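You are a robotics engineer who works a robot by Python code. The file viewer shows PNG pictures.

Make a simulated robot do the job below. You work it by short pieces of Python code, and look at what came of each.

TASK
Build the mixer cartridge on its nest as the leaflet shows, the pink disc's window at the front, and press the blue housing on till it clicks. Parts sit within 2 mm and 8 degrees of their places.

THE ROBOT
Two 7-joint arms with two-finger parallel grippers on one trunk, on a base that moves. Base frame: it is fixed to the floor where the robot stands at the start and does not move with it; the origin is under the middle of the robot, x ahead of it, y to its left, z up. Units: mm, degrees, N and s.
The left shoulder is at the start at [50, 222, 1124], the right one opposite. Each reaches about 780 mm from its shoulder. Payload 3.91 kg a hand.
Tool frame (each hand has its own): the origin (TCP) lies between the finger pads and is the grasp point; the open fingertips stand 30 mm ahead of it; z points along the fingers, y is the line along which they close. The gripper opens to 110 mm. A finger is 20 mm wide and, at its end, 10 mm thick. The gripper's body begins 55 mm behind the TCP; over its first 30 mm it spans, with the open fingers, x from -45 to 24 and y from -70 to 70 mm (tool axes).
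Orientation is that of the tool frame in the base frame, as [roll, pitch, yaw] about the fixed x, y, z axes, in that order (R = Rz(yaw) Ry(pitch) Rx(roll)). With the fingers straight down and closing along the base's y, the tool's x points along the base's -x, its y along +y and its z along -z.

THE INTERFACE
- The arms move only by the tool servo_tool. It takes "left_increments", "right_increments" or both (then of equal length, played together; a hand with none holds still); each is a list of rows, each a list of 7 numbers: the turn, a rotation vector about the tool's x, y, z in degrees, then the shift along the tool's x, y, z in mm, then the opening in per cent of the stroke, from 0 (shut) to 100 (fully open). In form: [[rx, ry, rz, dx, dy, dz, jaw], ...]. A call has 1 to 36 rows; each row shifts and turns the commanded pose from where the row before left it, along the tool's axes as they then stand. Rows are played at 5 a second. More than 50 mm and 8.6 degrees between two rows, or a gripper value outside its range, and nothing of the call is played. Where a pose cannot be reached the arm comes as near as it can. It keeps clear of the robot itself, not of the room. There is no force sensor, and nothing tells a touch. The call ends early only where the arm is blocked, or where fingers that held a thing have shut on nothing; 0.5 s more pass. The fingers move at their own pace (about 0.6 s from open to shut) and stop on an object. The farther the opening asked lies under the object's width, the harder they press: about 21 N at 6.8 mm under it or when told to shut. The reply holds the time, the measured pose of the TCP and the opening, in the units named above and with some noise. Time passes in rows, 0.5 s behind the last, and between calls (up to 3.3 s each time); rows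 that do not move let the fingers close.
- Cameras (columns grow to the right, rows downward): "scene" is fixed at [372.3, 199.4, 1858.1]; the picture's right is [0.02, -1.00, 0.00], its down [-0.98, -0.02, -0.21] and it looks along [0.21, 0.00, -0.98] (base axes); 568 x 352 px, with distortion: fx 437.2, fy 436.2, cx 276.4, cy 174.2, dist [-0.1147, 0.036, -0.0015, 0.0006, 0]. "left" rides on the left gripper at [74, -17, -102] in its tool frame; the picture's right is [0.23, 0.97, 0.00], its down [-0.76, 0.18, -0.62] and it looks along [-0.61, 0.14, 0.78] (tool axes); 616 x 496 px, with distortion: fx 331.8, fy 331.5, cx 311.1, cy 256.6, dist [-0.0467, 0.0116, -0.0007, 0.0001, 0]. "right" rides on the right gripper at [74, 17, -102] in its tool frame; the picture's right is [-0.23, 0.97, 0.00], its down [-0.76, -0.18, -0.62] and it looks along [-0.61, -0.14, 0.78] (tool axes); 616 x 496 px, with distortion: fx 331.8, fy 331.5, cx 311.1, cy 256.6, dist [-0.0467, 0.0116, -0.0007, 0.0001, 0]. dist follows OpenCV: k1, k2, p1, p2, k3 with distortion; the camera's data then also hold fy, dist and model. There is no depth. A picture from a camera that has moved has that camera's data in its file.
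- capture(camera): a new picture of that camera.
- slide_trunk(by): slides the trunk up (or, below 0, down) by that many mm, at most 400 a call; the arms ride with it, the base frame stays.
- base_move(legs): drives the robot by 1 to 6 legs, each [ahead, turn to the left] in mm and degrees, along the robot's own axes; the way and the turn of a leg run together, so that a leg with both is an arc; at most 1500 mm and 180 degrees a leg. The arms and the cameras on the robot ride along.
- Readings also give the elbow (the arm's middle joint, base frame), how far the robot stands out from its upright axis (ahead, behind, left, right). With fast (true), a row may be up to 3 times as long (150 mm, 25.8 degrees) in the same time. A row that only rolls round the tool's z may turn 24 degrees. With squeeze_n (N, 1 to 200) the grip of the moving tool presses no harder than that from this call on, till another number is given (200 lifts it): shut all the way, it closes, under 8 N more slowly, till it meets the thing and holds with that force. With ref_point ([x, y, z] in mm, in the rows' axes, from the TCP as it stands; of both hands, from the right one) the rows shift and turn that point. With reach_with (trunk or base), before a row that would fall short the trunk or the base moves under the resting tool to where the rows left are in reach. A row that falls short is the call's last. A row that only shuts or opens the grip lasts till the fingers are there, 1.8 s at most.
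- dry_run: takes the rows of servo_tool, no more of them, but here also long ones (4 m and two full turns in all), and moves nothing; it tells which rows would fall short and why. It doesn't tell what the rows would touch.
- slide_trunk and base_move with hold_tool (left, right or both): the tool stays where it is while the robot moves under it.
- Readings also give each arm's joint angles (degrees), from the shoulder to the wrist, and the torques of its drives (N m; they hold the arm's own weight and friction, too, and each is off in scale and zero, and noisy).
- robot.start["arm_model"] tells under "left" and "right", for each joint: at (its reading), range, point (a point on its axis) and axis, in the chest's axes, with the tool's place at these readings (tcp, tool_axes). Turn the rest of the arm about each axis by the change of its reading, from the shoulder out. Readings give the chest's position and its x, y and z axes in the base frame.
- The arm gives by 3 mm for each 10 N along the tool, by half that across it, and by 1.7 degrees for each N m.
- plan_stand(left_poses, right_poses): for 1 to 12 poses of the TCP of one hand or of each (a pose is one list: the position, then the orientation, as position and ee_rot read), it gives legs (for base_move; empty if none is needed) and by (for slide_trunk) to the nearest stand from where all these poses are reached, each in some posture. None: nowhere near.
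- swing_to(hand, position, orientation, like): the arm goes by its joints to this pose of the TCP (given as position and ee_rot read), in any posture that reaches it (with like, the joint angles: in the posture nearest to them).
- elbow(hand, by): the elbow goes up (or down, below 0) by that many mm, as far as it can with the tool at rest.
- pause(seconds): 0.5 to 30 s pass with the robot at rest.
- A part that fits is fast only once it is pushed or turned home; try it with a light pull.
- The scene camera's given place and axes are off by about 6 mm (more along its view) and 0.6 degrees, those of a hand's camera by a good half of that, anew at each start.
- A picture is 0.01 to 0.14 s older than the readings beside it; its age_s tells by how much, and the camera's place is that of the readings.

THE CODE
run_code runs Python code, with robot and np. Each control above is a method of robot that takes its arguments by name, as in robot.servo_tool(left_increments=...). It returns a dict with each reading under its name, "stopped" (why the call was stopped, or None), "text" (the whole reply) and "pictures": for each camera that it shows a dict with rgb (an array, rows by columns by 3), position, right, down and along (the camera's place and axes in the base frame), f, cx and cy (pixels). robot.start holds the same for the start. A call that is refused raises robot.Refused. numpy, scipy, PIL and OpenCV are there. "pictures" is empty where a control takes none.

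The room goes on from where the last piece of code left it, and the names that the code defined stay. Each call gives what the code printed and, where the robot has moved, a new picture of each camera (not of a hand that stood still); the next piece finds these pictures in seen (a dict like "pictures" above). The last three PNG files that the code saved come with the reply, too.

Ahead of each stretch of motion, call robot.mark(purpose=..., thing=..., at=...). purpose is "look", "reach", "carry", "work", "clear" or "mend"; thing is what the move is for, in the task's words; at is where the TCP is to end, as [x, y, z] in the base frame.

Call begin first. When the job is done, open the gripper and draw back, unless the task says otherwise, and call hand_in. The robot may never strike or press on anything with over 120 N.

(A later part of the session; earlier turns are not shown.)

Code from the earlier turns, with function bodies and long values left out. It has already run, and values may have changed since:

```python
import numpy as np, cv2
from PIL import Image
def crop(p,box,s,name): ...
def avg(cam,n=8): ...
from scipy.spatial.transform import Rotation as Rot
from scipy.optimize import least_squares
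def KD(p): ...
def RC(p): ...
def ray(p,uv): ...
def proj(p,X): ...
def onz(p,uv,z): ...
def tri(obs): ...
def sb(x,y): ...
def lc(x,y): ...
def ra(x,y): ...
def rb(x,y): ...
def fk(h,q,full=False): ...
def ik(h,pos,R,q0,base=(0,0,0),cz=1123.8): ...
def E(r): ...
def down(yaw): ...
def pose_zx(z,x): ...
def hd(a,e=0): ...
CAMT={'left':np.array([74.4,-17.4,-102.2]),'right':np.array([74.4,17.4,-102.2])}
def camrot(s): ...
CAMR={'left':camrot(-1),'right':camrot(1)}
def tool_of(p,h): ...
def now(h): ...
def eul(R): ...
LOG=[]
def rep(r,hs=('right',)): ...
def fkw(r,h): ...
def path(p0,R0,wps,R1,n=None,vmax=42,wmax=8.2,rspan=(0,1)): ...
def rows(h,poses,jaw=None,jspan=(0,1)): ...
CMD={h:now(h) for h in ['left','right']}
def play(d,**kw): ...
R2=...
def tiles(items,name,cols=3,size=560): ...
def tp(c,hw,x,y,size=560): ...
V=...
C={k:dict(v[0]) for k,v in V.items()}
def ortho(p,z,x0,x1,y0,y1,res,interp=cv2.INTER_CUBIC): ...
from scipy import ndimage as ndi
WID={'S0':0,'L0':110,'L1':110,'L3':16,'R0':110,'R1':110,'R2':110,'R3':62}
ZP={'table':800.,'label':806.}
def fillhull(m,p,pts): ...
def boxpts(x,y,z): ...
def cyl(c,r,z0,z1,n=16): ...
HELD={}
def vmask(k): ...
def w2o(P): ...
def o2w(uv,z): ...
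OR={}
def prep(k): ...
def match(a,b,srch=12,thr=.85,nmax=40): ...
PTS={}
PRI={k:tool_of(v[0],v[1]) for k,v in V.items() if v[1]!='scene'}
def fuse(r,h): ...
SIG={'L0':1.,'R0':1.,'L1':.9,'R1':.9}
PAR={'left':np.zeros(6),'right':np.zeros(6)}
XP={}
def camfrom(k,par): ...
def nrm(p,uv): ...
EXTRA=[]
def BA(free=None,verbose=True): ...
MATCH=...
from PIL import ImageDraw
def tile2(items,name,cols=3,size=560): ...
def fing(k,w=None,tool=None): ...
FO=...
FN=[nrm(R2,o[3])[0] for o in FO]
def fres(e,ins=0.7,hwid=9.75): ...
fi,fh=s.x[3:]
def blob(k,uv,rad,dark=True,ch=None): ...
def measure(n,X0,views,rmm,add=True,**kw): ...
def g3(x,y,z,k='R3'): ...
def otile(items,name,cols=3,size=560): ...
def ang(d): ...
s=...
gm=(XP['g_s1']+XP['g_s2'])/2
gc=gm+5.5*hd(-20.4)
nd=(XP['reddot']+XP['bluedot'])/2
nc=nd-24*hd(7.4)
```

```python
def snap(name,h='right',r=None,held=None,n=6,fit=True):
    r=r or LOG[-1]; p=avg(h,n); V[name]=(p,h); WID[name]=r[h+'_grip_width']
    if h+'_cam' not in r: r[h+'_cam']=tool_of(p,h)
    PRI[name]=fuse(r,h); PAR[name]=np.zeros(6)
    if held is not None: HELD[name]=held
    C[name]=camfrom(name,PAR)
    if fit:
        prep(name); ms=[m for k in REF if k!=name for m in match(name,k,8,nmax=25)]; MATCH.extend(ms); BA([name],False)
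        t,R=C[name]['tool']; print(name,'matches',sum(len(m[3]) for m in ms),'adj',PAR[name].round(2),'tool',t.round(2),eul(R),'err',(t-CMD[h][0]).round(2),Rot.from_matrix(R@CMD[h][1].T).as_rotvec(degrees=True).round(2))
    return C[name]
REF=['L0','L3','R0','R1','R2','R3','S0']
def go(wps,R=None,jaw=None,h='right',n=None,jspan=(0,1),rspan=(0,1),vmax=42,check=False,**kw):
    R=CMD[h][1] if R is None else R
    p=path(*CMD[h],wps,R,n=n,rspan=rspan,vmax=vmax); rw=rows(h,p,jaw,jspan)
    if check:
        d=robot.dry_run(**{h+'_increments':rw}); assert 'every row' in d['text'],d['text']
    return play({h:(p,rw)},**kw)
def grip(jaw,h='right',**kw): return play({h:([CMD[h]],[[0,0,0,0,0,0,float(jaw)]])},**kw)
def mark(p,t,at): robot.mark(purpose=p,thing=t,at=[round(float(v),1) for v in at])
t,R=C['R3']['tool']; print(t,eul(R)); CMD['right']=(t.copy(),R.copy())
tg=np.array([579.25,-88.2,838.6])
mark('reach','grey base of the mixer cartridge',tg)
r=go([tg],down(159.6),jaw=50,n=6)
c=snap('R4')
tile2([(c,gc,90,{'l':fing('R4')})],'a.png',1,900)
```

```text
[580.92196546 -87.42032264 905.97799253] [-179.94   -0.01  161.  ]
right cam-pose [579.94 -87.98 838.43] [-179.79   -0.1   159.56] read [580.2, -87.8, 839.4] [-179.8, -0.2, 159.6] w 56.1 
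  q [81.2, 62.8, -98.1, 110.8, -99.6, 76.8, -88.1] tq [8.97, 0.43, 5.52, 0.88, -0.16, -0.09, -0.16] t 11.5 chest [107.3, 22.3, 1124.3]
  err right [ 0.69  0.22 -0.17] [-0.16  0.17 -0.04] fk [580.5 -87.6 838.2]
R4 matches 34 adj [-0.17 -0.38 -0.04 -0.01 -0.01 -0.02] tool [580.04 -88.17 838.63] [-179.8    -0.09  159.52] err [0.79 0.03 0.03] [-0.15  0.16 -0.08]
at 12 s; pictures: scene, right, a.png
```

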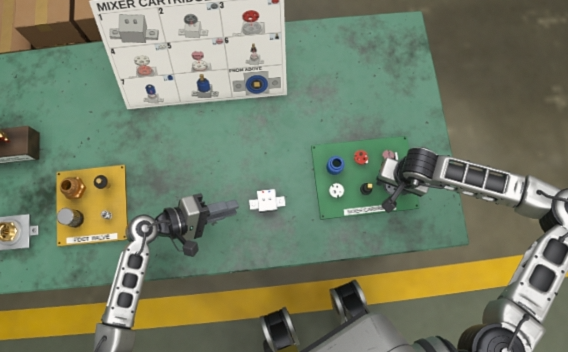

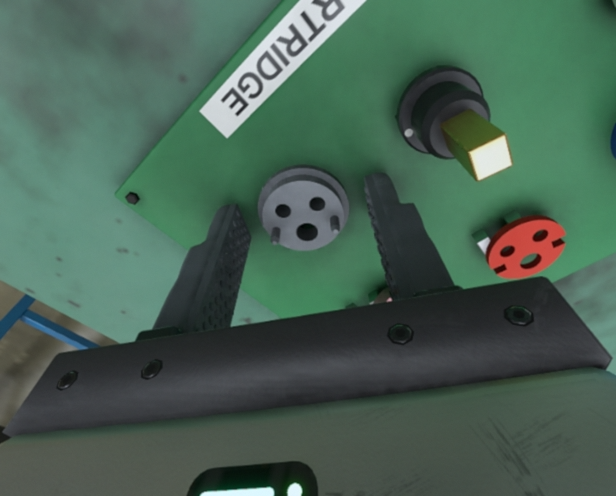

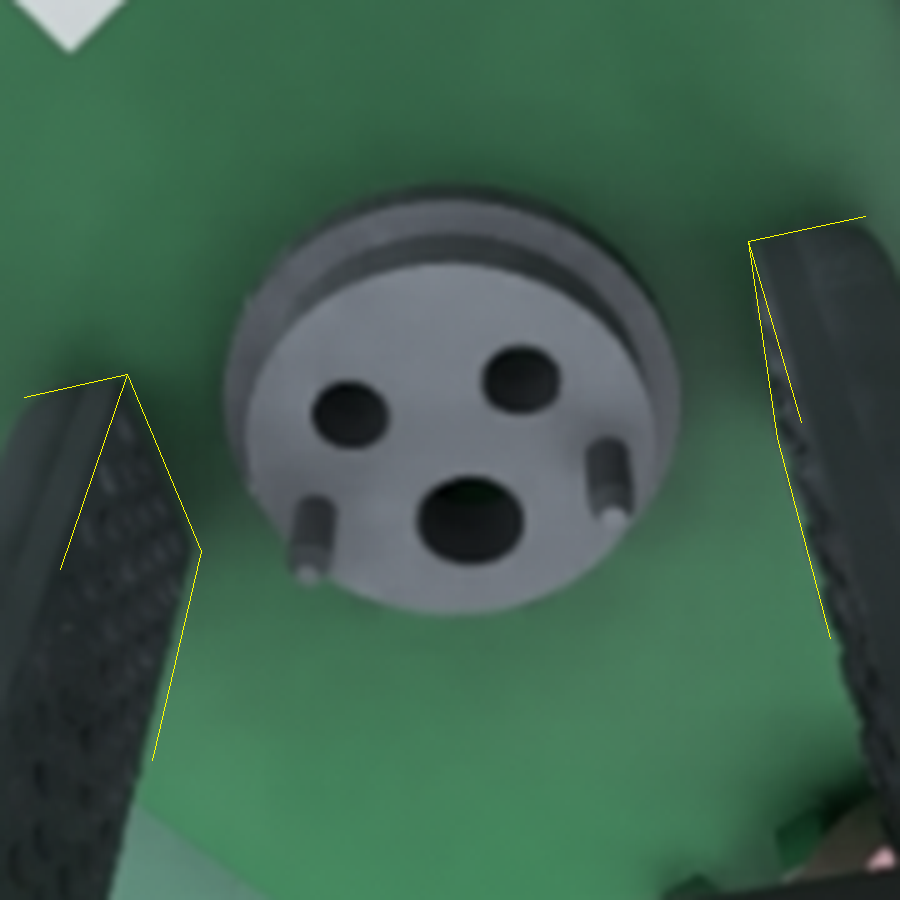

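```python
def addobs(k,names,**kw):
    for n in names:
        rmm={'s1':4.8,'s2':4.8,'ig':6.5}.get(n[-2:],4.2); o=dict(kw)
        if n.startswith('r_'): o['ch']=(1,0,0)
        if n=='stemtop': rmm=9;o=dict(dark=False,ch=(0,0,1))
        if n=='stemdot': rmm=2.6;o=dict(dark=False,ch=(1,0,0))
        if n=='reddot': rmm=3.2;o=dict(ch=(-.7,1,0))
        if n=='bluedot': rmm=3.2;o=dict(ch=(0,1,-.7))
        u0=proj(C[k],XP[n]); uv=blob(k,u0,rmm*C[k]['f']/((XP[n]-C[k]['position'])@C[k]['along']),**o); print(n,(uv-u0).round(2),end='; ')
        if abs(uv-u0).max()<2: PTS[n][k]=uv
    print()
addobs('R4',['g_s1','g_s2','g_big','r_s1','r_s2','r_big','stemdot','stemtop','scrFR']); BA()
c=C['R4']
def circ(c,r,z=None,R=np.eye(3),n=72):
    a=np.linspace(0,2*np.pi,n+1); c=np.array(c,float).copy()
    if z is not None: c=np.array([c[0],c[1],z])
    return c+np.c_[r*np.cos(a),r*np.sin(a),0*a]@R.T
gm=(XP['g_s1']+XP['g_s2'])/2; gc=gm+5.5*hd(-20.4); print(gc,c['tool'][0],ang(XP['g_big']-gm),ang(XP['g_s2']-XP['g_s1'])-90)
z=gc[2]
pins=[gc+3.5*hd(-20.4)+s*13.2*hd(69.6) for s in (1,-1)]
tile2([(c,gc,55,{'l':[circ(gc,17.7),circ(gc,17.7,z-7),circ(gc,20,z-7),circ(gc,20,z-10)]+[circ(p,2) for p in pins]+[circ(p,1.1,z+9) for p in pins],'g':.7})],'a.png',1,1100)
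```

```text
g_s1 [-0.09  0.37]; g_s2 [-0.16  0.27]; g_big [-0.13  0.29]; r_s1 [-0.48  0.07]; r_s2 [-0.76  0.2 ]; r_big [-0.83 -0.14]; stemdot [-0.32  0.67]; stemtop [-0.32  0.44]; scrFR [-0.02  0.55]; 
match n 643 rms 0.28 prior rms 0.5 {'table': 799.14, 'label': 807.41} [0.44 0.52]
S0 [-1.87  0.51  9.58 -0.33 -0.31  0.01] sd [2.66 2.35 1.37 0.13 0.14 0.07]
L0 [ 0.53 -0.36 -0.06 -0.06  0.    0.01] sd [0.57 0.59 0.28 0.06 0.06 0.09]
L1 [ 0.05 -0.4   0.03  0.   -0.02 -0.04] sd [0.53 0.56 0.29 0.06 0.06 0.1 ]
L3 [-0.23  0.13 -0.09  0.05  0.06 -0.01] sd [0.35 0.35 0.32 0.07 0.07 0.08]
R0 [-0.06  0.79  0.01  0.05  0.   -0.02] sd [0.5  0.5  0.28 0.05 0.06 0.06]
R1 [-0.05 -0.55 -0.07 -0.08 -0.   -0.05] sd [0.36 0.36 0.24 0.05 0.06 0.06]
R2 [ 0.48  0.08  0.15  0.01 -0.06 -0.01] sd [0.25 0.25 0.2  0.05 0.05 0.05]
R3 [-0.16  0.08 -0.03  0.04  0.05 -0.03] sd [0.24 0.23 0.19 0.05 0.06 0.05]
R4 [-0.16 -0.17  0.04  0.   -0.02  0.01] sd [0.25 0.23 0.24 0.05 0.06 0.06]
left [ 0.82  2.54 -2.35 -0.14 -0.15 -0.35] sd [0.69 0.54 0.6  0.07 0.07 0.09]
right [-0.41  2.86  0.39 -0.19  0.15 -0.01] sd [0.22 0.21 0.29 0.05 0.06 0.08]
[579.32398267 -88.07190721 817.39863774] [580.05604547 -87.95828636 838.71060889] -20.71620965058032 -20.181428338286196
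at 12 s; pictures: a.png
```

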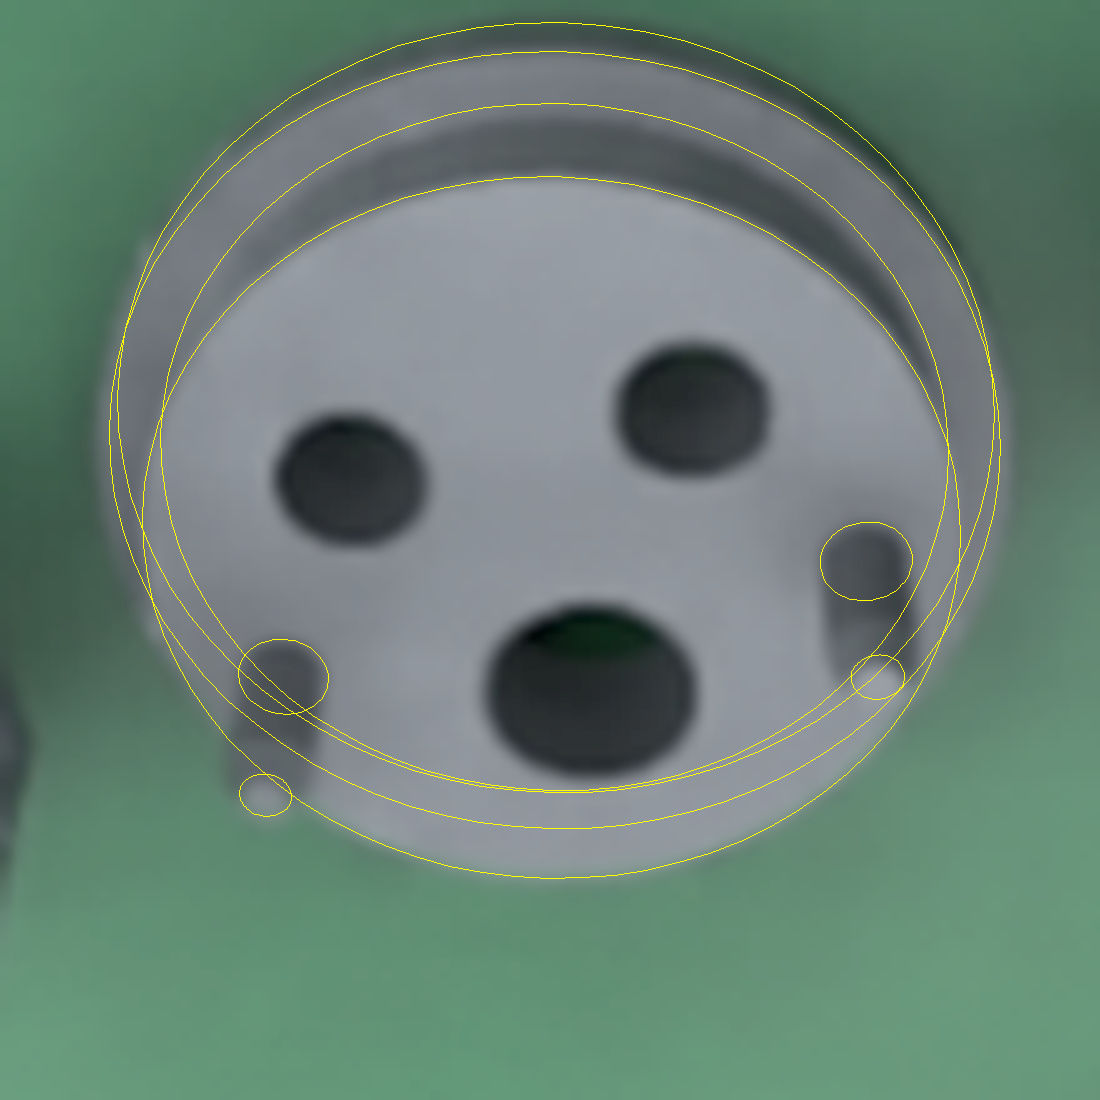

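```python
r=grip(0,squeeze_n=12)
c=snap('R5',held=2)
HOLES=np.array([(-5.5,-7.5,0),(-5.5,7.5,0),(7.4,0,0)])  # part frame: x to its front, z up, origin at top centre
def holepose(k,c0,h0,ch=None,rads=(4.8,4.8,6.5),fixz=True):
    p=C[k]; Rz=lambda a:Rot.from_euler('z',a,degrees=True).as_matrix()
    W=HOLES@Rz(h0).T+c0
    uv=np.array([blob(k,proj(p,w),rm*p['f']/((w-p['position'])@p['along']),ch=ch) for w,rm in zip(W,rads)])
    s=least_squares(lambda x:np.r_[(proj(p,HOLES@Rz(x[3]).T+x[:3])-uv).ravel(),(x[2]-c0[2])*(10 if fixz else 0.01)],np.r_[c0,h0])
    t,R=p['tool']; print(k,'part',s.x.round(2),'res',s.fun[:6].round(2),'in tool',(R.T@(s.x[:3]-t)).round(2),'rel yaw',round((s.x[3]-eul(R)[2])%360,2))
    return s.x,uv
holepose('R4',gc,-20.4); x5,uv5=holepose('R5',gc,-20.4)
tile2([(c,gc,70,{'l':fing('R5'),'g':.7})],'a.png',1,900)
```

```text
right cam-pose [579.85 -87.95 838.13] [-179.8    -0.1   159.57] read [580.1, -87.8, 839.2] [-179.8, -0.2, 159.6] w 40.4 
  q [81.2, 62.8, -98.1, 110.8, -99.6, 76.8, -88.1] tq [9.42, 0.59, 5.71, 0.8, -0.08, 0.02, -0.09] t 12.8 chest [107.2, 22.3, 1124.3]
  err right [ 0.6   0.25 -0.47] [-0.16  0.16 -0.03] fk [580.4 -87.6 838.2]
R5 matches 41 adj [-0.12 -0.38 -0.08 -0.   -0.01 -0.01] tool [580.   -88.16 838.42] [-179.81   -0.1   159.54] err [ 0.75  0.04 -0.18] [-0.15  0.16 -0.06]
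R4 part [579.33 -88.1  817.4  -20.61] res [-0.08 -0.01  0.05 -0.02  0.03  0.05] in tool [ 0.6  -0.32 21.31] rel yaw 179.84
R5 part [579.36 -88.   817.4  -20.6 ] res [-0.02 -0.07 -0.02 -0.02  0.05  0.11] in tool [ 0.62 -0.   21.03] rel yaw 179.86
at 13 s; pictures: scene, right, a.png
```

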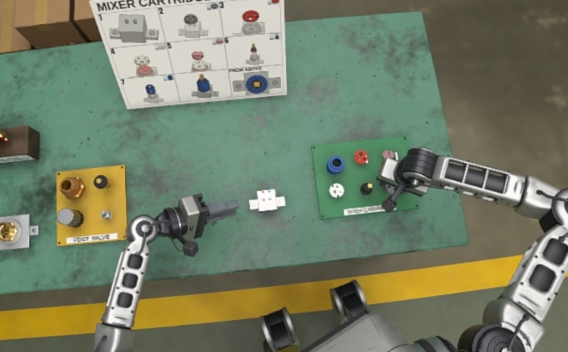

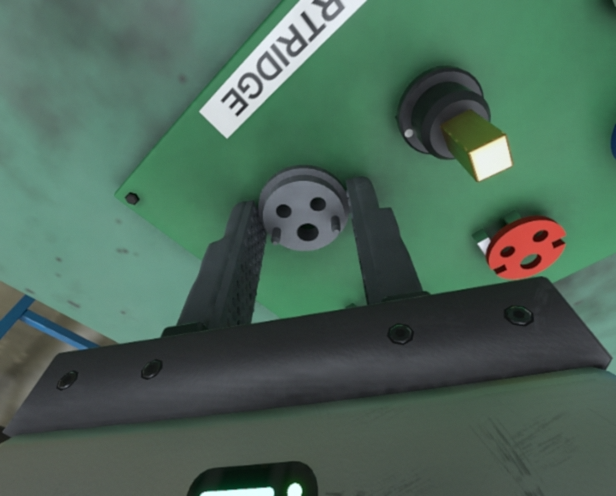

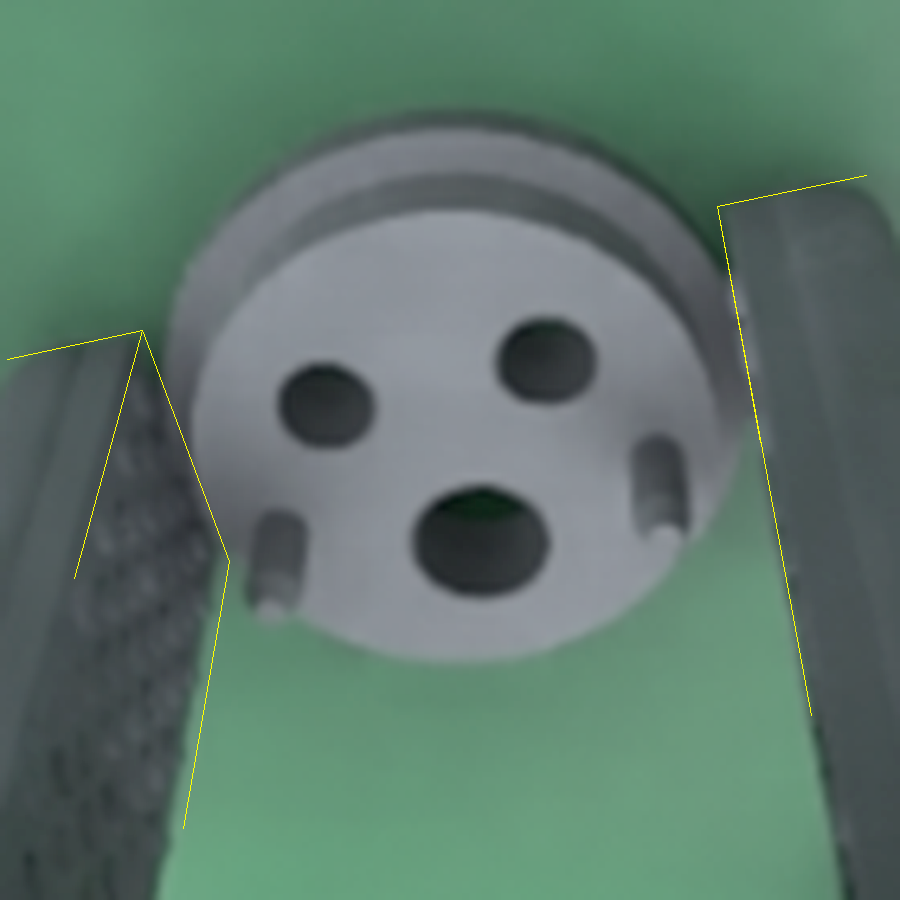

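```python
NH=7.42
nd=(XP['reddot']+XP['bluedot'])/2; nc=nd-24*hd(NH); nc[2]=829.0; print(nc)
tg=nc-0.62*hd(NH); tg[2]=910
mark('carry','grey base onto the nest',[tg[0],tg[1],860])
r=go([(579.25,-88.2,885),(565,10,925),tg],down(NH+.1),check=True,rspan=(.12,1))
c=snap('R6',held=2)
def lsnap(n=6):
    p=dict(C['L3']); p['rgb']=avg('left',n)['rgb']; return p
l=lsnap()
t,R=c['tool']; x6,uv6=holepose('R6',t+R@[.62,0,21.05],187.4); print(uv6-uv5)
otile([(c,nc,35,NH),(l,nc,35,NH)],'a.png',2,800)
```

```text
[532.47674895 220.59924709 829.        ]
right cam-pose [531.32 221.7  909.57] [-179.97   -0.1     7.66] read [531.2, 221.4, 908.6] [-179.9, 0.0, 7.7] w 40.4 
  q [87.1, 6.7, -90.6, 75.9, -92.5, 88.3, 83.6] tq [13.94, -0.65, 5.58, 0.56, -0.16, 0.03, -0.09] t 17.9 chest [106.5, 21.3, 1124.4]
  err right [-0.54  1.18 -0.43] [ 0.04 -0.1   0.14] fk [531.1 219.9 910.1]
R6 matches 55 adj [ 0.57 -1.02  0.04 -0.09 -0.01 -0.04] tool [531.78 219.99 909.47] [179.98  -0.02   7.62] err [-0.08 -0.53 -0.53] [-0.02 -0.02  0.1 ]
R6 part [532.   220.11 888.43 187.02] res [ 0.04  0.33  0.08  0.32 -0.13 -0.72] in tool [ 0.23 -0.1  21.05] rel yaw 179.4
[[0.03107554 0.28995897]
 [0.00431405 0.55177534]
 [0.04503867 1.56080746]]
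at 18 s; pictures: scene, right, a.png
```

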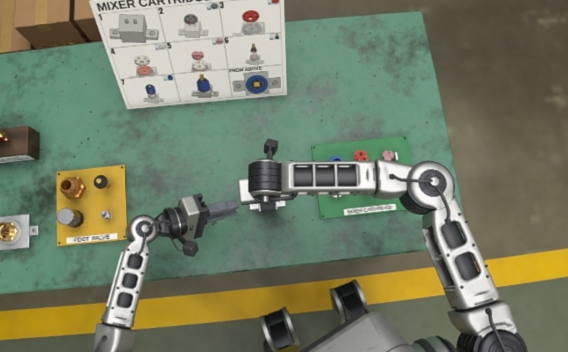

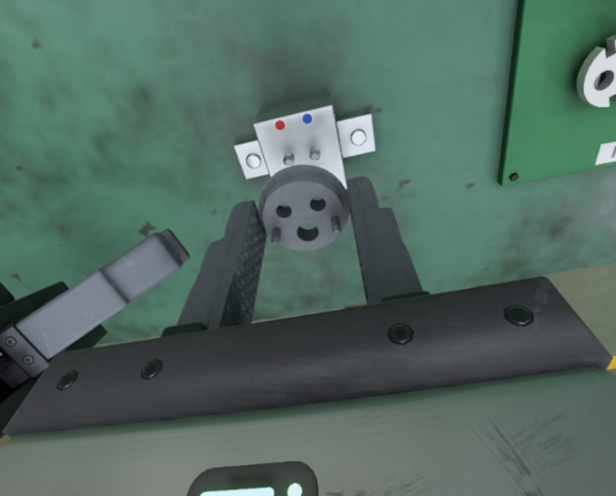

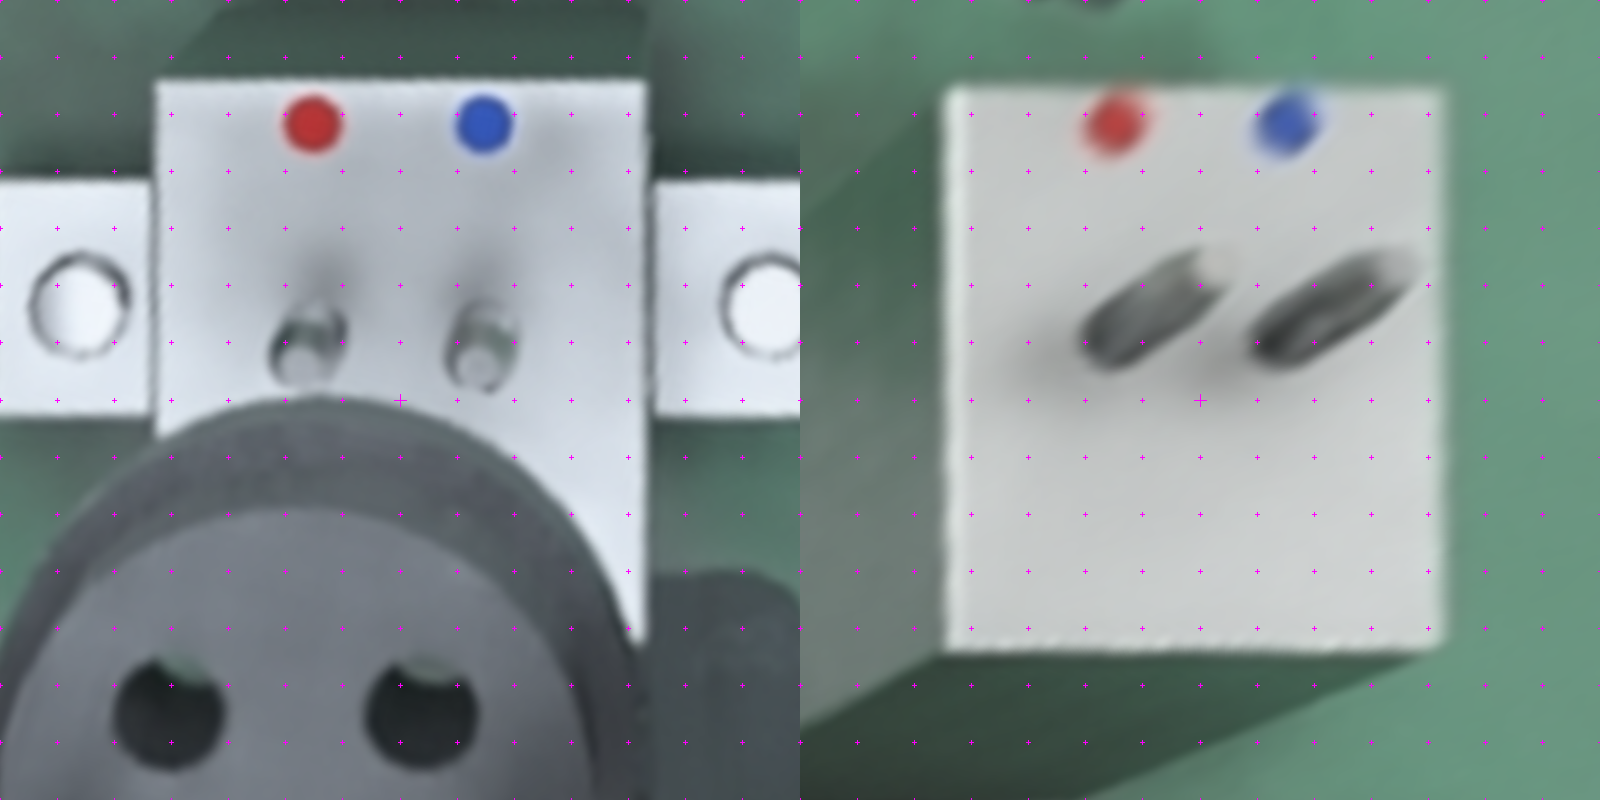

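```python
addobs('R6',['reddot','bluedot','scrFL']); REF.append('R6'); BA()
nd=(XP['reddot']+XP['bluedot'])/2; print(nd,ang(XP['reddot']-XP['bluedot'])-90); nc=nd-24.1*hd(NH); nc[2]=829.0; print(nc,C['R6']['tool'][0])
def lsnap(n=6):
    p=avg('left',n); V['Lx']=(dict(V['L3'][0],rgb=p['rgb']),'left'); WID['Lx']=16; PRI['Lx']=C['L3']['tool']; PAR['Lx']=np.zeros(6); C['Lx']=camfrom('Lx',PAR); SIG['Lx']=.4
    prep('Lx'); ms=match('Lx','L3',5,thr=.93); n0=len(MATCH); MATCH.extend(ms); BA(['Lx'],False); q=C['Lx']
    print('left adj',PAR['Lx'].round(2),sum(len(m[3]) for m in ms),'nest px',(proj(q,nc)-proj(C['L3'],nc)).round(2))
    del MATCH[n0:]
    for d in (V,C,PAR,PRI,OR): d.pop('Lx')
    return q
prep('L3')
def sync(k): t,R=C[k]['tool']; CMD['right']=(t.copy(),R.copy())
sync('R6')
tg=nc-0.62*hd(NH); tg[2]=869.7
r=go([tg],down(NH+.1),n=5)
c=snap('R7',held=2); l=lsnap()
t,R=c['tool']; g=t+R@[.62,0,21.1]; print(g-nc)
def greymodel(g,h=NH+180):
    Rz=Rot.from_euler('z',h,degrees=True).as_matrix(); z=g[2]
    return [circ(g,17.7),circ(g,20.5,z-10)]+[circ(g+Rz@o,rr) for o,rr in zip(HOLES,(3.3,3.3,4.7))]+[circ(g+Rz@[3.5,s*13.2,9.3],1.1) for s in (1,-1)]
tile2([(c,g+[15,0,0],70,{'l':greymodel(g)+[XP['reddot'],XP['bluedot']],'g':.7}),(l,g-[0,0,8],50,{'l':greymodel(g)+[XP['reddot'],XP['bluedot']],'r':-70,'g':.7})],'a.png',2,840)
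```

```text
reddot [-0.18 -0.43]; bluedot [-0.32 -0.04]; scrFL [ 0.53 -0.24]; 
match n 739 rms 0.29 prior rms 0.53 {'table': 799.18, 'label': 807.44} [0.36 0.46]
S0 [-1.95  0.55 10.47 -0.31 -0.3   0.04] sd [2.58 2.1  1.15 0.11 0.14 0.06]
L0 [ 0.32 -0.39 -0.13 -0.05  0.02  0.03] sd [0.52 0.57 0.28 0.06 0.06 0.09]
L1 [-0.14 -0.24  0.    0.01 -0.01 -0.04] sd [0.52 0.55 0.29 0.06 0.06 0.09]
L3 [-0.22  0.27 -0.04  0.04  0.05  0.02] sd [0.35 0.34 0.32 0.06 0.07 0.07]
R0 [-0.15  0.74  0.05  0.05  0.    0.01] sd [0.47 0.47 0.28 0.05 0.06 0.05]
R1 [-0.14 -0.38  0.05 -0.08 -0.01 -0.03] sd [0.35 0.33 0.22 0.05 0.05 0.05]
R2 [ 0.49  0.23  0.2   0.02 -0.05  0.01] sd [0.23 0.23 0.19 0.05 0.05 0.05]
R3 [-0.16  0.28 -0.06  0.05  0.06 -0.02] sd [0.21 0.2  0.17 0.05 0.05 0.05]
R4 [-0.17  0.05 -0.03 -0.   -0.02  0.02] sd [0.21 0.2  0.2  0.05 0.06 0.05]
R5 [-0.13 -0.17 -0.12  0.   -0.01 -0.01] sd [0.21 0.21 0.24 0.07 0.07 0.06]
R6 [ 0.21 -0.59  0.04 -0.03 -0.   -0.04] sd [0.34 0.29 0.22 0.06 0.07 0.06]
left [ 0.89  2.76 -2.91 -0.14 -0.13 -0.38] sd [0.56 0.5  0.52 0.06 0.07 0.09]
right [-0.3   2.86  0.21 -0.21  0.15 -0.03] sd [0.2  0.19 0.25 0.04 0.06 0.07]
[556.08611077 224.24558798 829.2192605 ] 7.524032817475685
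[532.1879207  221.13327187 829.        ] [531.42235169 220.42155148 909.48053281]
right cam-pose [531.09 221.45 870.05] [-179.98   -0.04    7.9 ] read [533.1, 221.4, 869.9] [-179.9, -0.1, 7.8] w 40.4 
  q [83.5, 6.1, -92.9, 74.3, -95.3, 84.7, 82.8] tq [14.12, -0.65, 5.65, 0.55, -0.05, 0.01, -0.1] t 19.4 chest [106.6, 21.2, 1124.4]
  err right [-0.49  0.4   0.35] [ 0.02 -0.04  0.38] fk [532.2 220.9 871.8]
R7 matches 65 adj [ 0.16  0.22  0.21 -0.05 -0.02  0.06] tool [532.28 221.45 870.79] [-179.97   -0.07    7.88] err [0.71 0.4  1.09] [ 0.03 -0.07  0.36]
left adj [-0.03 -0.07 -0.01 -0.01 -0.01 -0.01] 28 nest px [-0.02  0.13]
[ 0.73628728  0.41903981 20.68949638]
at 19 s; pictures: scene, right, a.png
```

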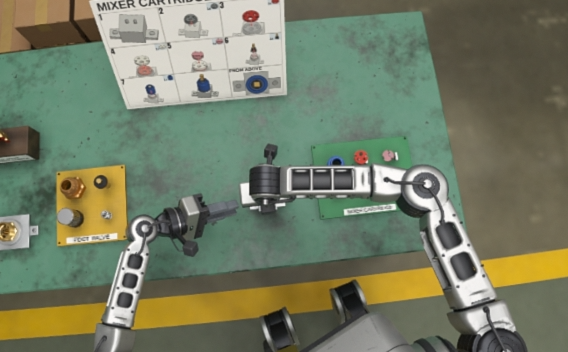

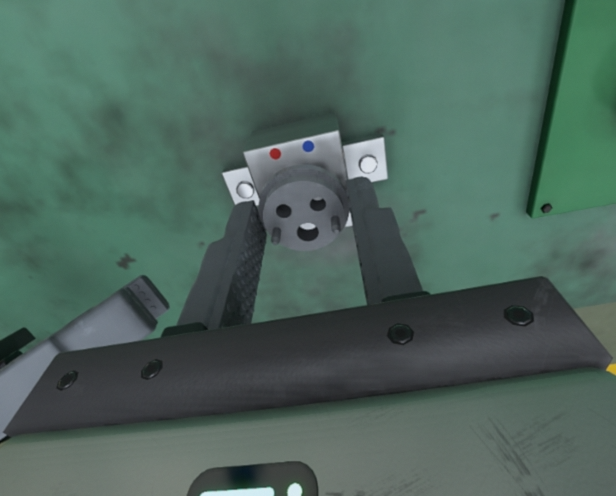

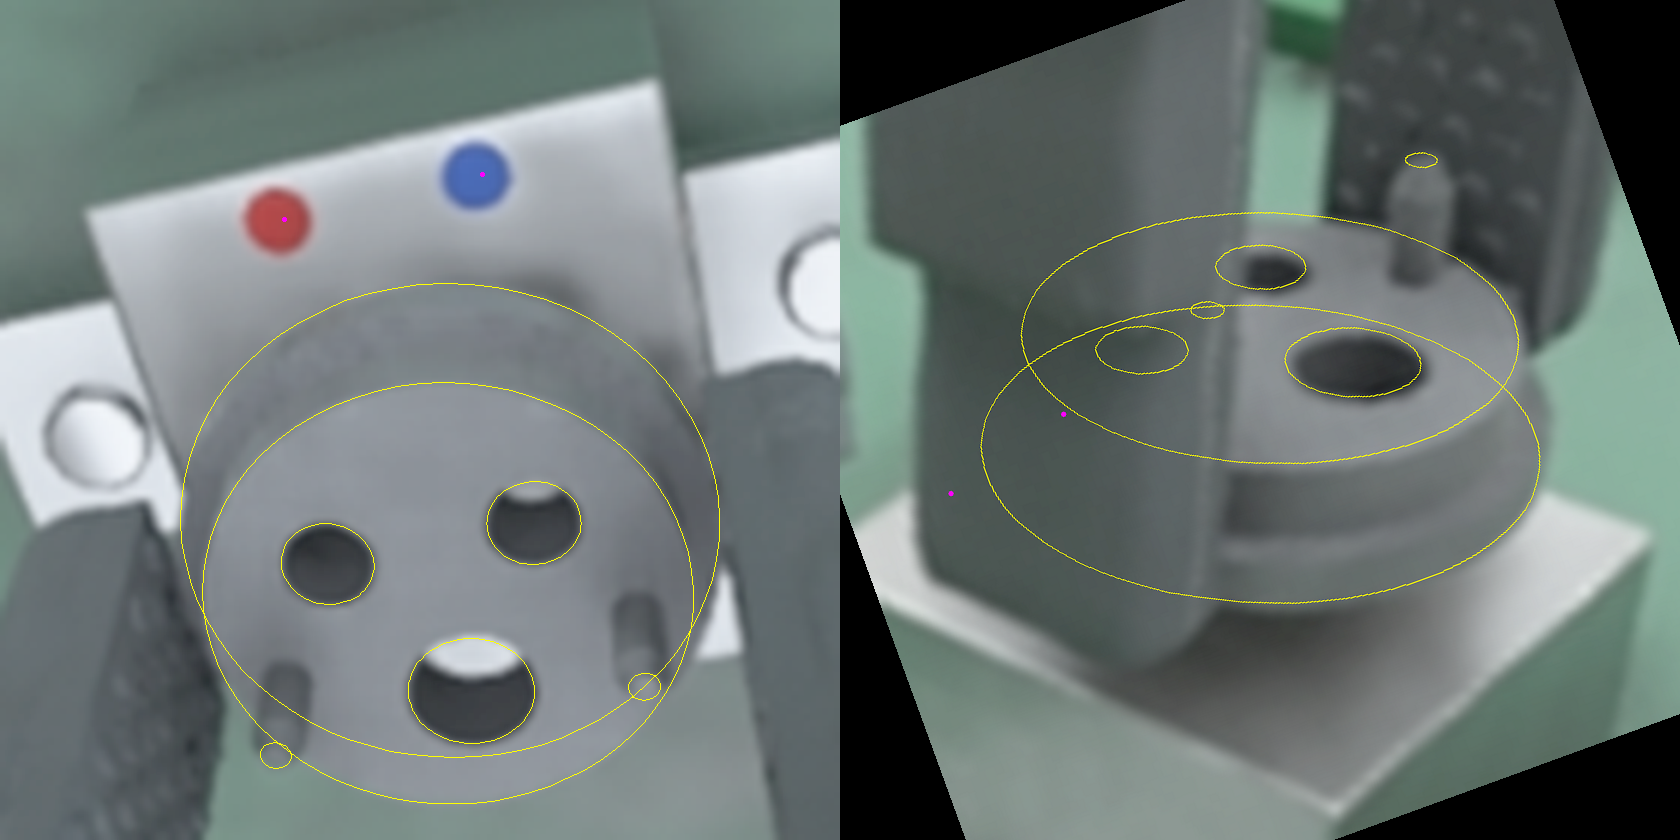

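```python
addobs('R7',['reddot','bluedot','scrFL']); BA(['R7']); addobs('R7',['reddot','bluedot','scrFL'])
c=C['R7']; t,R=c['tool']; g=t+R@[.62,0,21.1]; print(g-nc,eul(R))
Rz=lambda a:Rot.from_euler('z',a,degrees=True).as_matrix()
C['l']=l; w=g+Rz(NH+180)@HOLES[2]
ul=blob('l',proj(l,w),11); print(ul-proj(l,w)); C.pop('l')
X_,e=tri([(c,proj(c,w)),(l,ul)]); print(X_-w,e)
print([(m[1],len(m[3])) for m in MATCH if m[0]=='R7'])
```

```text
reddot [-1.17  0.37]; bluedot [-1.15  0.33]; scrFL [0.11 0.02]; 
match n 65 rms 0.86 prior rms 0.44 {'table': 799.18, 'label': 807.44} []
R7 [ 0.19 -0.2   0.2   0.06 -0.   -0.  ] sd [0.09 0.09 0.11 0.04 0.07 0.03]
reddot [-0.36  0.22]; bluedot [-0.33  0.2 ]; scrFL [ 0.26 -0.03]; 
[ 0.75977101  0.03541678 20.68764274] [-179.87   -0.07    7.82]
[ 1.16458075 -0.20016729]
[-0.40965825 -0.01303972 -0.58764274] [array([0.1, 0.1]), array([-0. ,  0.1])]
[('L0', 19), ('R1', 5), ('S0', 16), ('R6', 25)]
at 19 s; pictures: none, as the robot has not moved
```

```python
def steps(ds,yaw=0,jaw=None,rv=None,**kw):
    """small world-frame steps; the turn goes with the first"""
    p,R=CMD['right']; ps=[(p,R)]; R1_=Rz(yaw)@R if rv is None else Rot.from_rotvec(rv,degrees=True).as_matrix()@R
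    for d in ds: p=p+np.array(d,float); ps.append((p,R1_))
    return play({'right':(ps,rows('right',ps,jaw))},**kw)
sync('R7')
r=steps([(-.55,0,-2),(0,0,-2),(0,0,-2),(0,0,-2),(0,0,-1.7),(0,0,-1.2)],yaw=-.3)
c=snap('R8',held=2); addobs('R8',['reddot','bluedot']); BA(['R8'],False); c=C['R8']; l=lsnap()
t,R=c['tool']; g=t+R@[.62,0,21.1]; print(g-nc)
g0=nc+[0,0,10]
tile2([(c,g+[8,0,0],70,{'l':greymodel(g)+[XP['reddot'],XP['bluedot']],'g':.7}),(l,g-[0,0,4],50,{'l':greymodel(g0),'r':-70,'g':.7})],'a.png',2,840)
```

```text
right cam-pose [531.28 222.61 860.16] [-179.85   -0.07    7.29] read [532.4, 220.8, 860.3] [-179.9, -0.1, 7.2] w 40.4 
  q [82.5, 5.9, -93.5, 74.0, -96.0, 83.7, 83.3] tq [12.61, -1.36, 4.77, 0.33, -0.12, -0.12, -0.1] t 20.8 chest [106.4, 21.1, 1124.5]
  err right [-0.48  1.58  0.27] [ 0.02  0.01 -0.24] fk [530.6 221.2 861.6]
R8 matches 61 adj [-0.06  0.03 -0.24 -0.07 -0.02  0.07] tool [531.37 221.55 860.46] [-179.93   -0.07    7.34] err [-0.39  0.52  0.57] [-0.07 -0.01 -0.18]
reddot [-1.22  0.49]; bluedot [-1.4   0.58]; 
left adj [-0.06 -0.07  0.1  -0.01  0.02 -0.  ] 15 nest px [0.06 0.22]
[ 0.06579268  0.02088201 10.7340276 ]
at 21 s; pictures: scene, right, a.png
```

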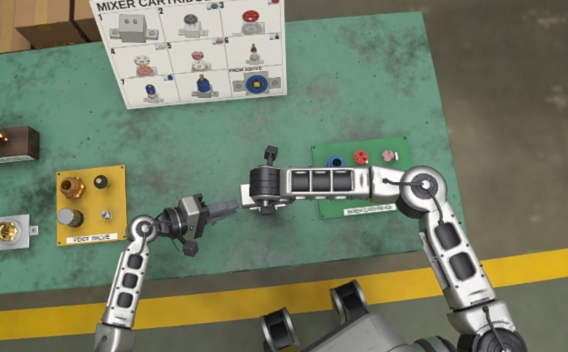

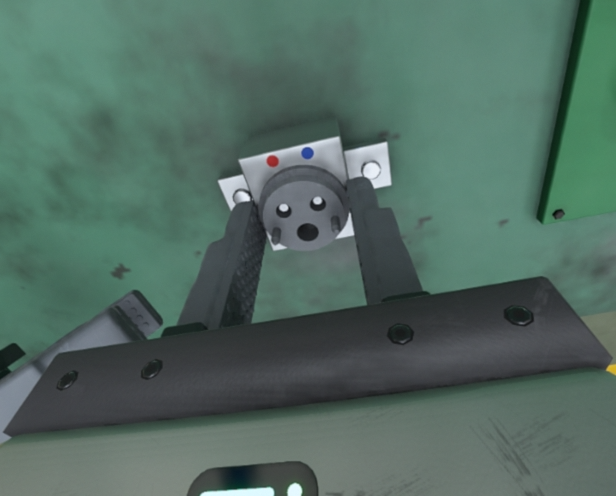

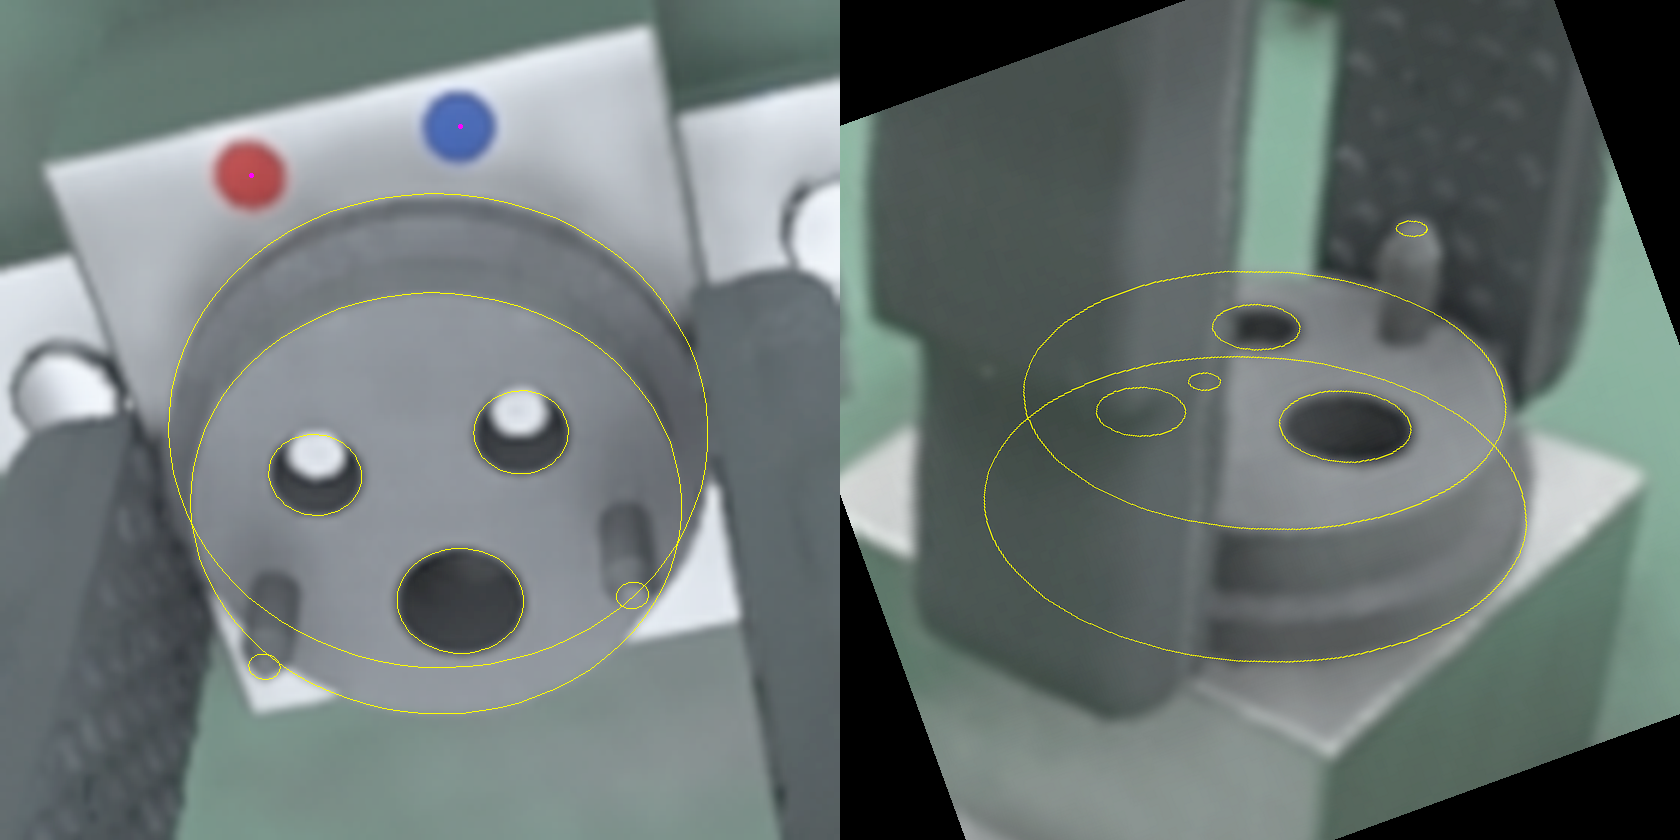

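```python
BA(verbose=False)
for n in ['r_s1','r_s2','r_big','reddot','bluedot']: print(n,XP[n].round(2))
print(C['R8']['tool'][0],ZP)
rm=(XP['r_s1']+XP['r_s2'])/2; rc=rm+5.5*hd(2.6); print(rc)
def g2(x,y,z): return g3(x,y,z,'R2')
measure('w_s2',g2(1325,326,821),['R1','R2','L0','L1','L3'],4.3,add=False)
wc=g2(1332,284,821); print(wc)
o={'c':[(0,0,16.5),(-7.5,5.5,3.2),(7.5,5.5,3.2),(0,-7.4,4.7)]}
otile([(C['R4'],rc,25,2.6,o),(C['R3'],[rc[0],rc[1],815.2],25,2.6,{'c':[(0,0,16.5)]}),(C['R4'],[rc[0],rc[1],815.2],25,2.6,{'c':[(0,0,16.5)]}),(C['R2'],wc,25,117,o),(C['L3'],wc,25,117,o),(C['R6'],wc,25,117,o)],'a.png')
tile2([(C['R4'],rc,55,{'l':[circ(rc,16.5),circ(rc,16.5,815.3)]}),(C['L3'],wc,28,{'r':-70})],'b.png',2,840)
```

```text
r_s1 [645.49 -17.49 819.46]
r_s2 [644.91  -2.46 819.29]
r_big [658.07  -9.33 819.54]
reddot [555.1  231.87 829.27]
bluedot [557.05 216.98 829.31]
[531.48342041 221.23248934 860.58009857] {'table': np.float64(799.2897010932161), 'label': np.float64(807.5910093576034)}
[650.69757588  -9.72569824 819.37884867]
w_s2 [573.5  50.8 821.2] [ 0.1  0.1 -0.1  0.1  0.  -0.   0.   0.   0.2 -0.2]
[563.61206069  52.62894131 821.        ]
at 21 s; pictures: a.png, b.png
```

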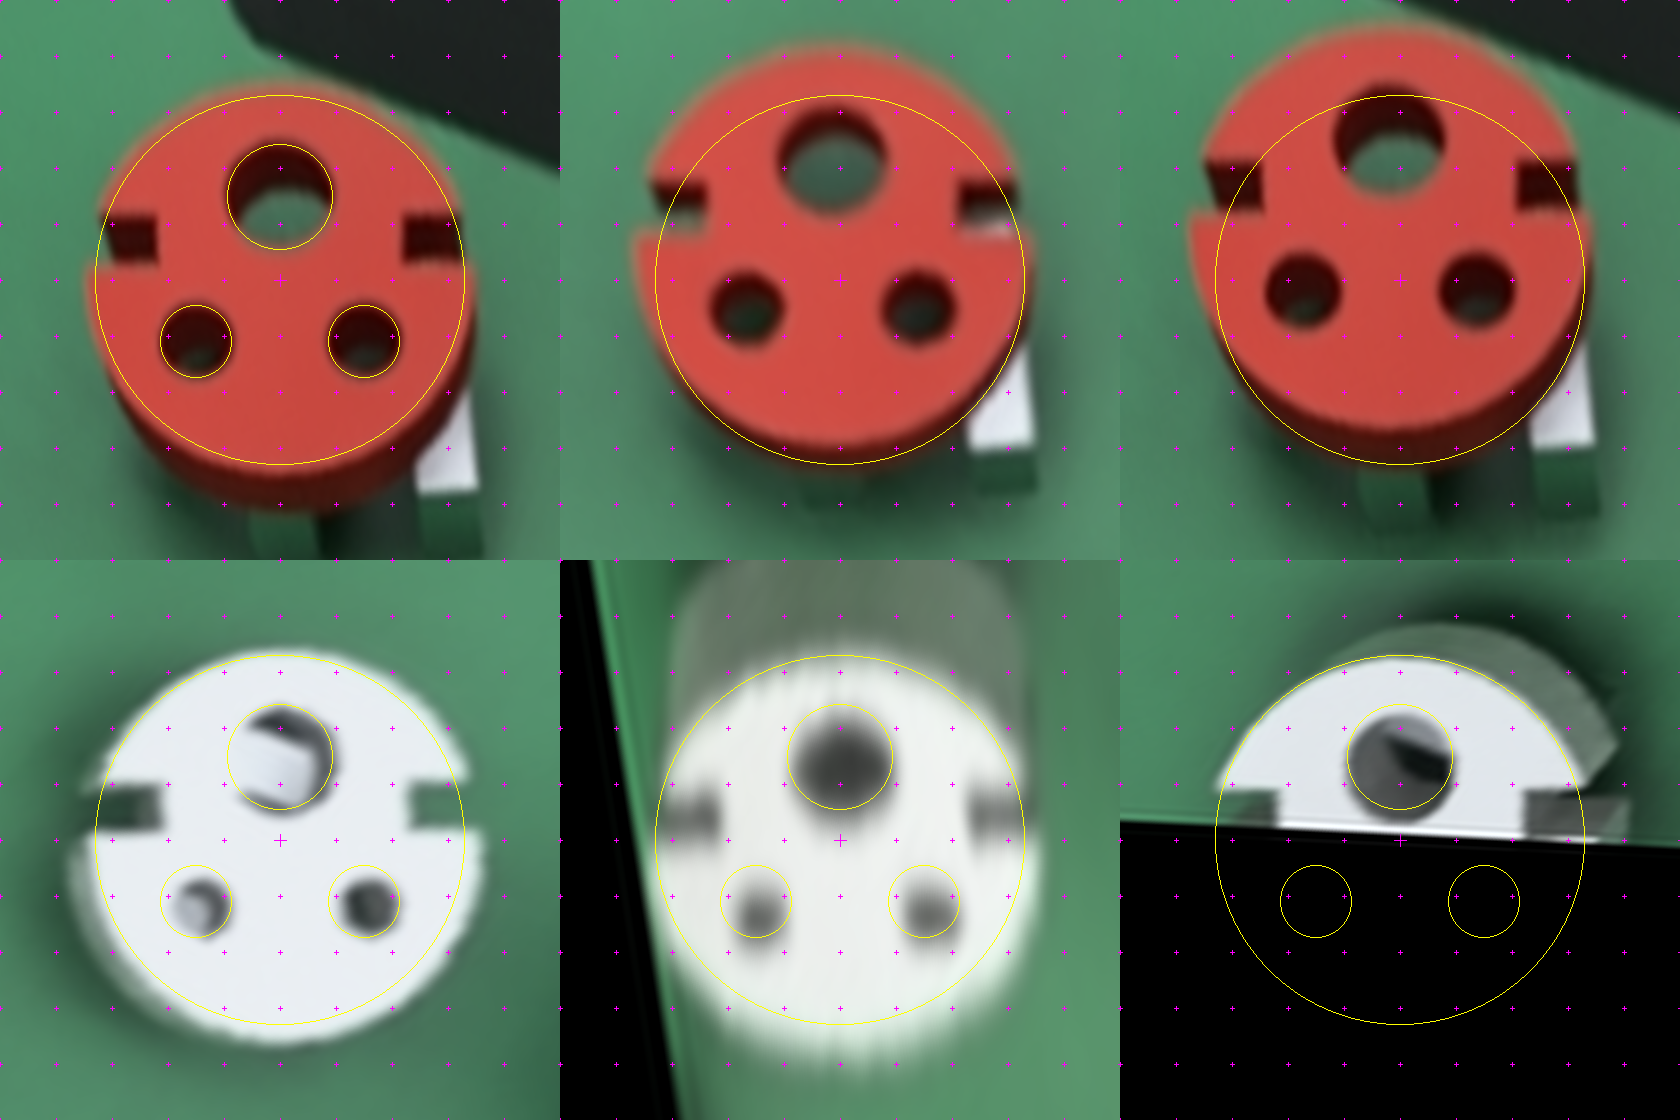

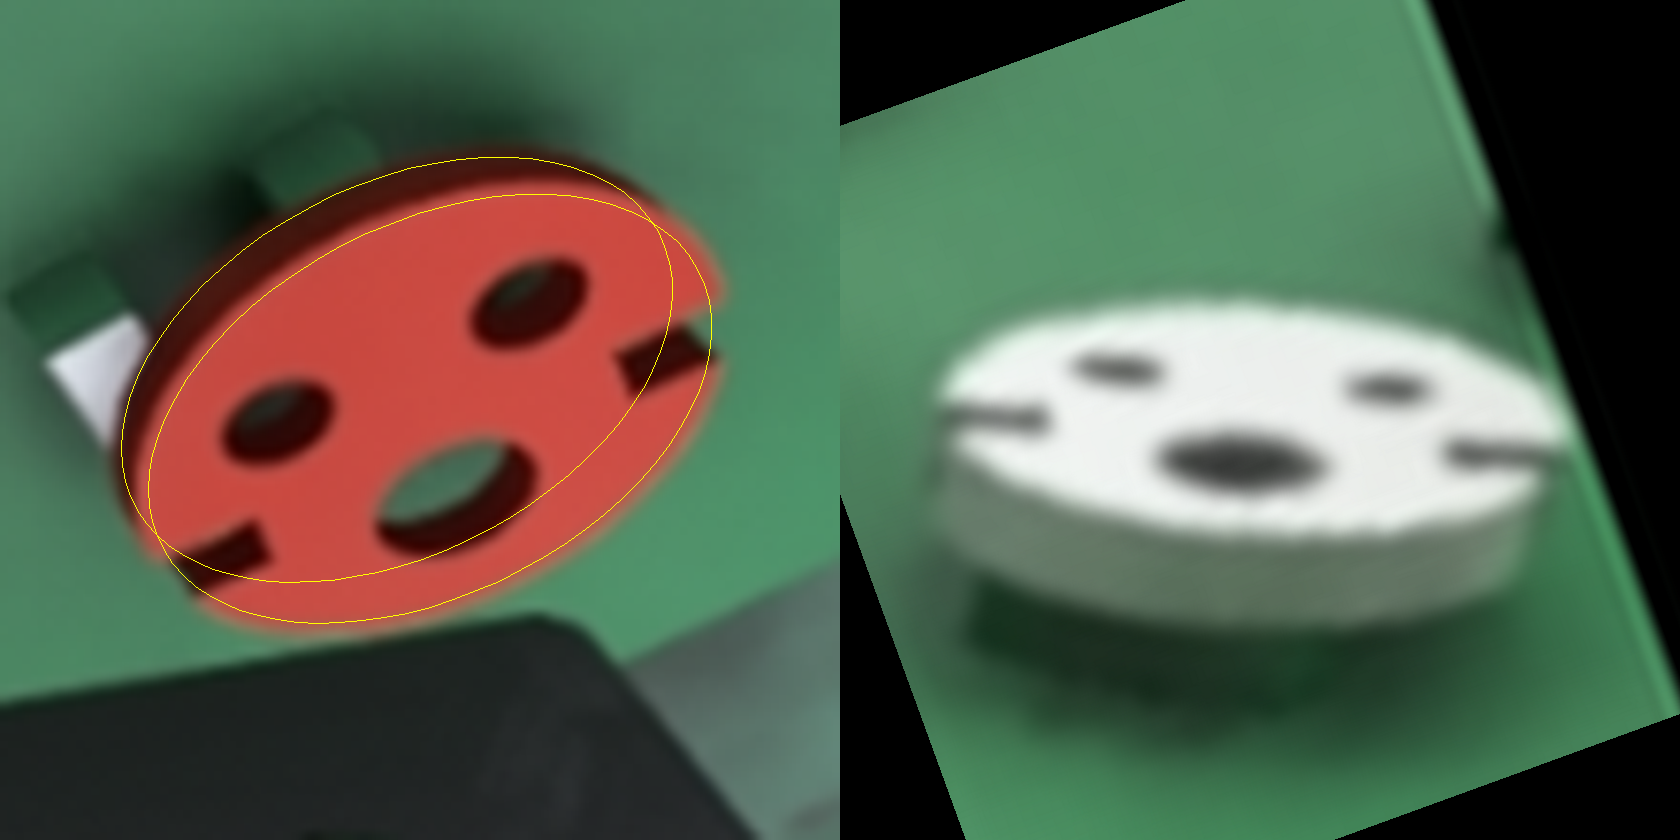

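```python
nd=(XP['reddot']+XP['bluedot'])/2; nc=nd-24.1*hd(NH); nc[2]=829.1; print(nc)
p=CMD['right'][0]
mark('clear','grey base on the nest',[p[0],p[1],860])
r=grip(48)
c=snap('R9'); addobs('R9',['reddot','bluedot']); BA(['R9'],False); print(C['R9']['tool'][0])
mark('reach','red seal',[650.7,-9.7,845.7])
r=go([(p[0],p[1],890),(590,110,925),(648,-6,905),(650.7,-9.7,858)],down(2.6),jaw=46,check=True)
c=snap('R10'); l=lsnap()
addobs('R10',['r_s1','r_s2','r_big']); BA(['R10'],False); c=C['R10']; print(c['tool'][0],eul(c['tool'][1]))
g0=nc+[0,0,10]; Lgrey=l
tile2([(c,rc,70,{'l':[circ(rc,17.5)]}),(l,g0,40,{'l':greymodel(g0),'r':-70,'g':.7})],'a.png',2,840)
```

```text
[532.17887071 221.31118202 829.1       ]
right cam-pose [532.02 222.18 859.13] [-179.99   -0.13    7.36] read [531.6, 221.5, 859.7] [-179.9, 0.0, 7.2] w 53.6 
  q [82.4, 5.9, -93.6, 74.0, -96.1, 83.6, 83.3] tq [13.75, -0.77, 5.67, 0.67, -0.11, 0.02, -0.09] t 21.4 chest [106.5, 21.2, 1124.4]
  err right [ 0.25  1.14 -0.76] [-0.11 -0.07 -0.16] fk [530.6 221.  860.2]
R9 matches 56 adj [-0.23  0.19 -0.52 -0.05 -0.    0.05] tool [531.17 221.76 859.16] [-179.98   -0.05    7.35] err [-0.6   0.73 -0.73] [-0.11  0.01 -0.18]
reddot [-1.23  0.48]; bluedot [-1.37  0.49]; 
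[531.40332484 221.22962004 859.552233  ]
right cam-pose [647.86  -8.98 856.35] [179.71  -0.28   2.36] read [651.5, -9.6, 858.7] [179.7, -0.3, 2.3] w 50.0 
  q [81.9, 44.5, -92.5, 88.4, -96.0, 81.8, 64.2] tq [12.81, 0.4, 5.74, 0.77, -0.13, -0.05, -0.09] t 25.1 chest [108.3, 20.4, 1124.0]
  err right [-2.84  0.72 -1.65] [-0.28 -0.29 -0.24] fk [651.4 -11.4 857.7]
R10 matches 0 adj [0. 0. 0. 0. 0. 0.] tool [650.25 -10.01 857.58] [179.71  -0.3    2.3 ] err [-0.45 -0.31 -0.42] [-0.28 -0.31 -0.3 ]
left adj [ 0.16 -0.38 -0.08 -0.01 -0.02 -0.  ] 33 nest px [0.2  0.28]
r_s1 [-0.21 -3.35]; r_s2 [-0.05 -2.74]; r_big [-0.2  -3.83]; 
[650.24791558 -10.00744583 857.58488183] [179.71  -0.3    2.3 ]
at 25 s; pictures: scene, right, a.png
```

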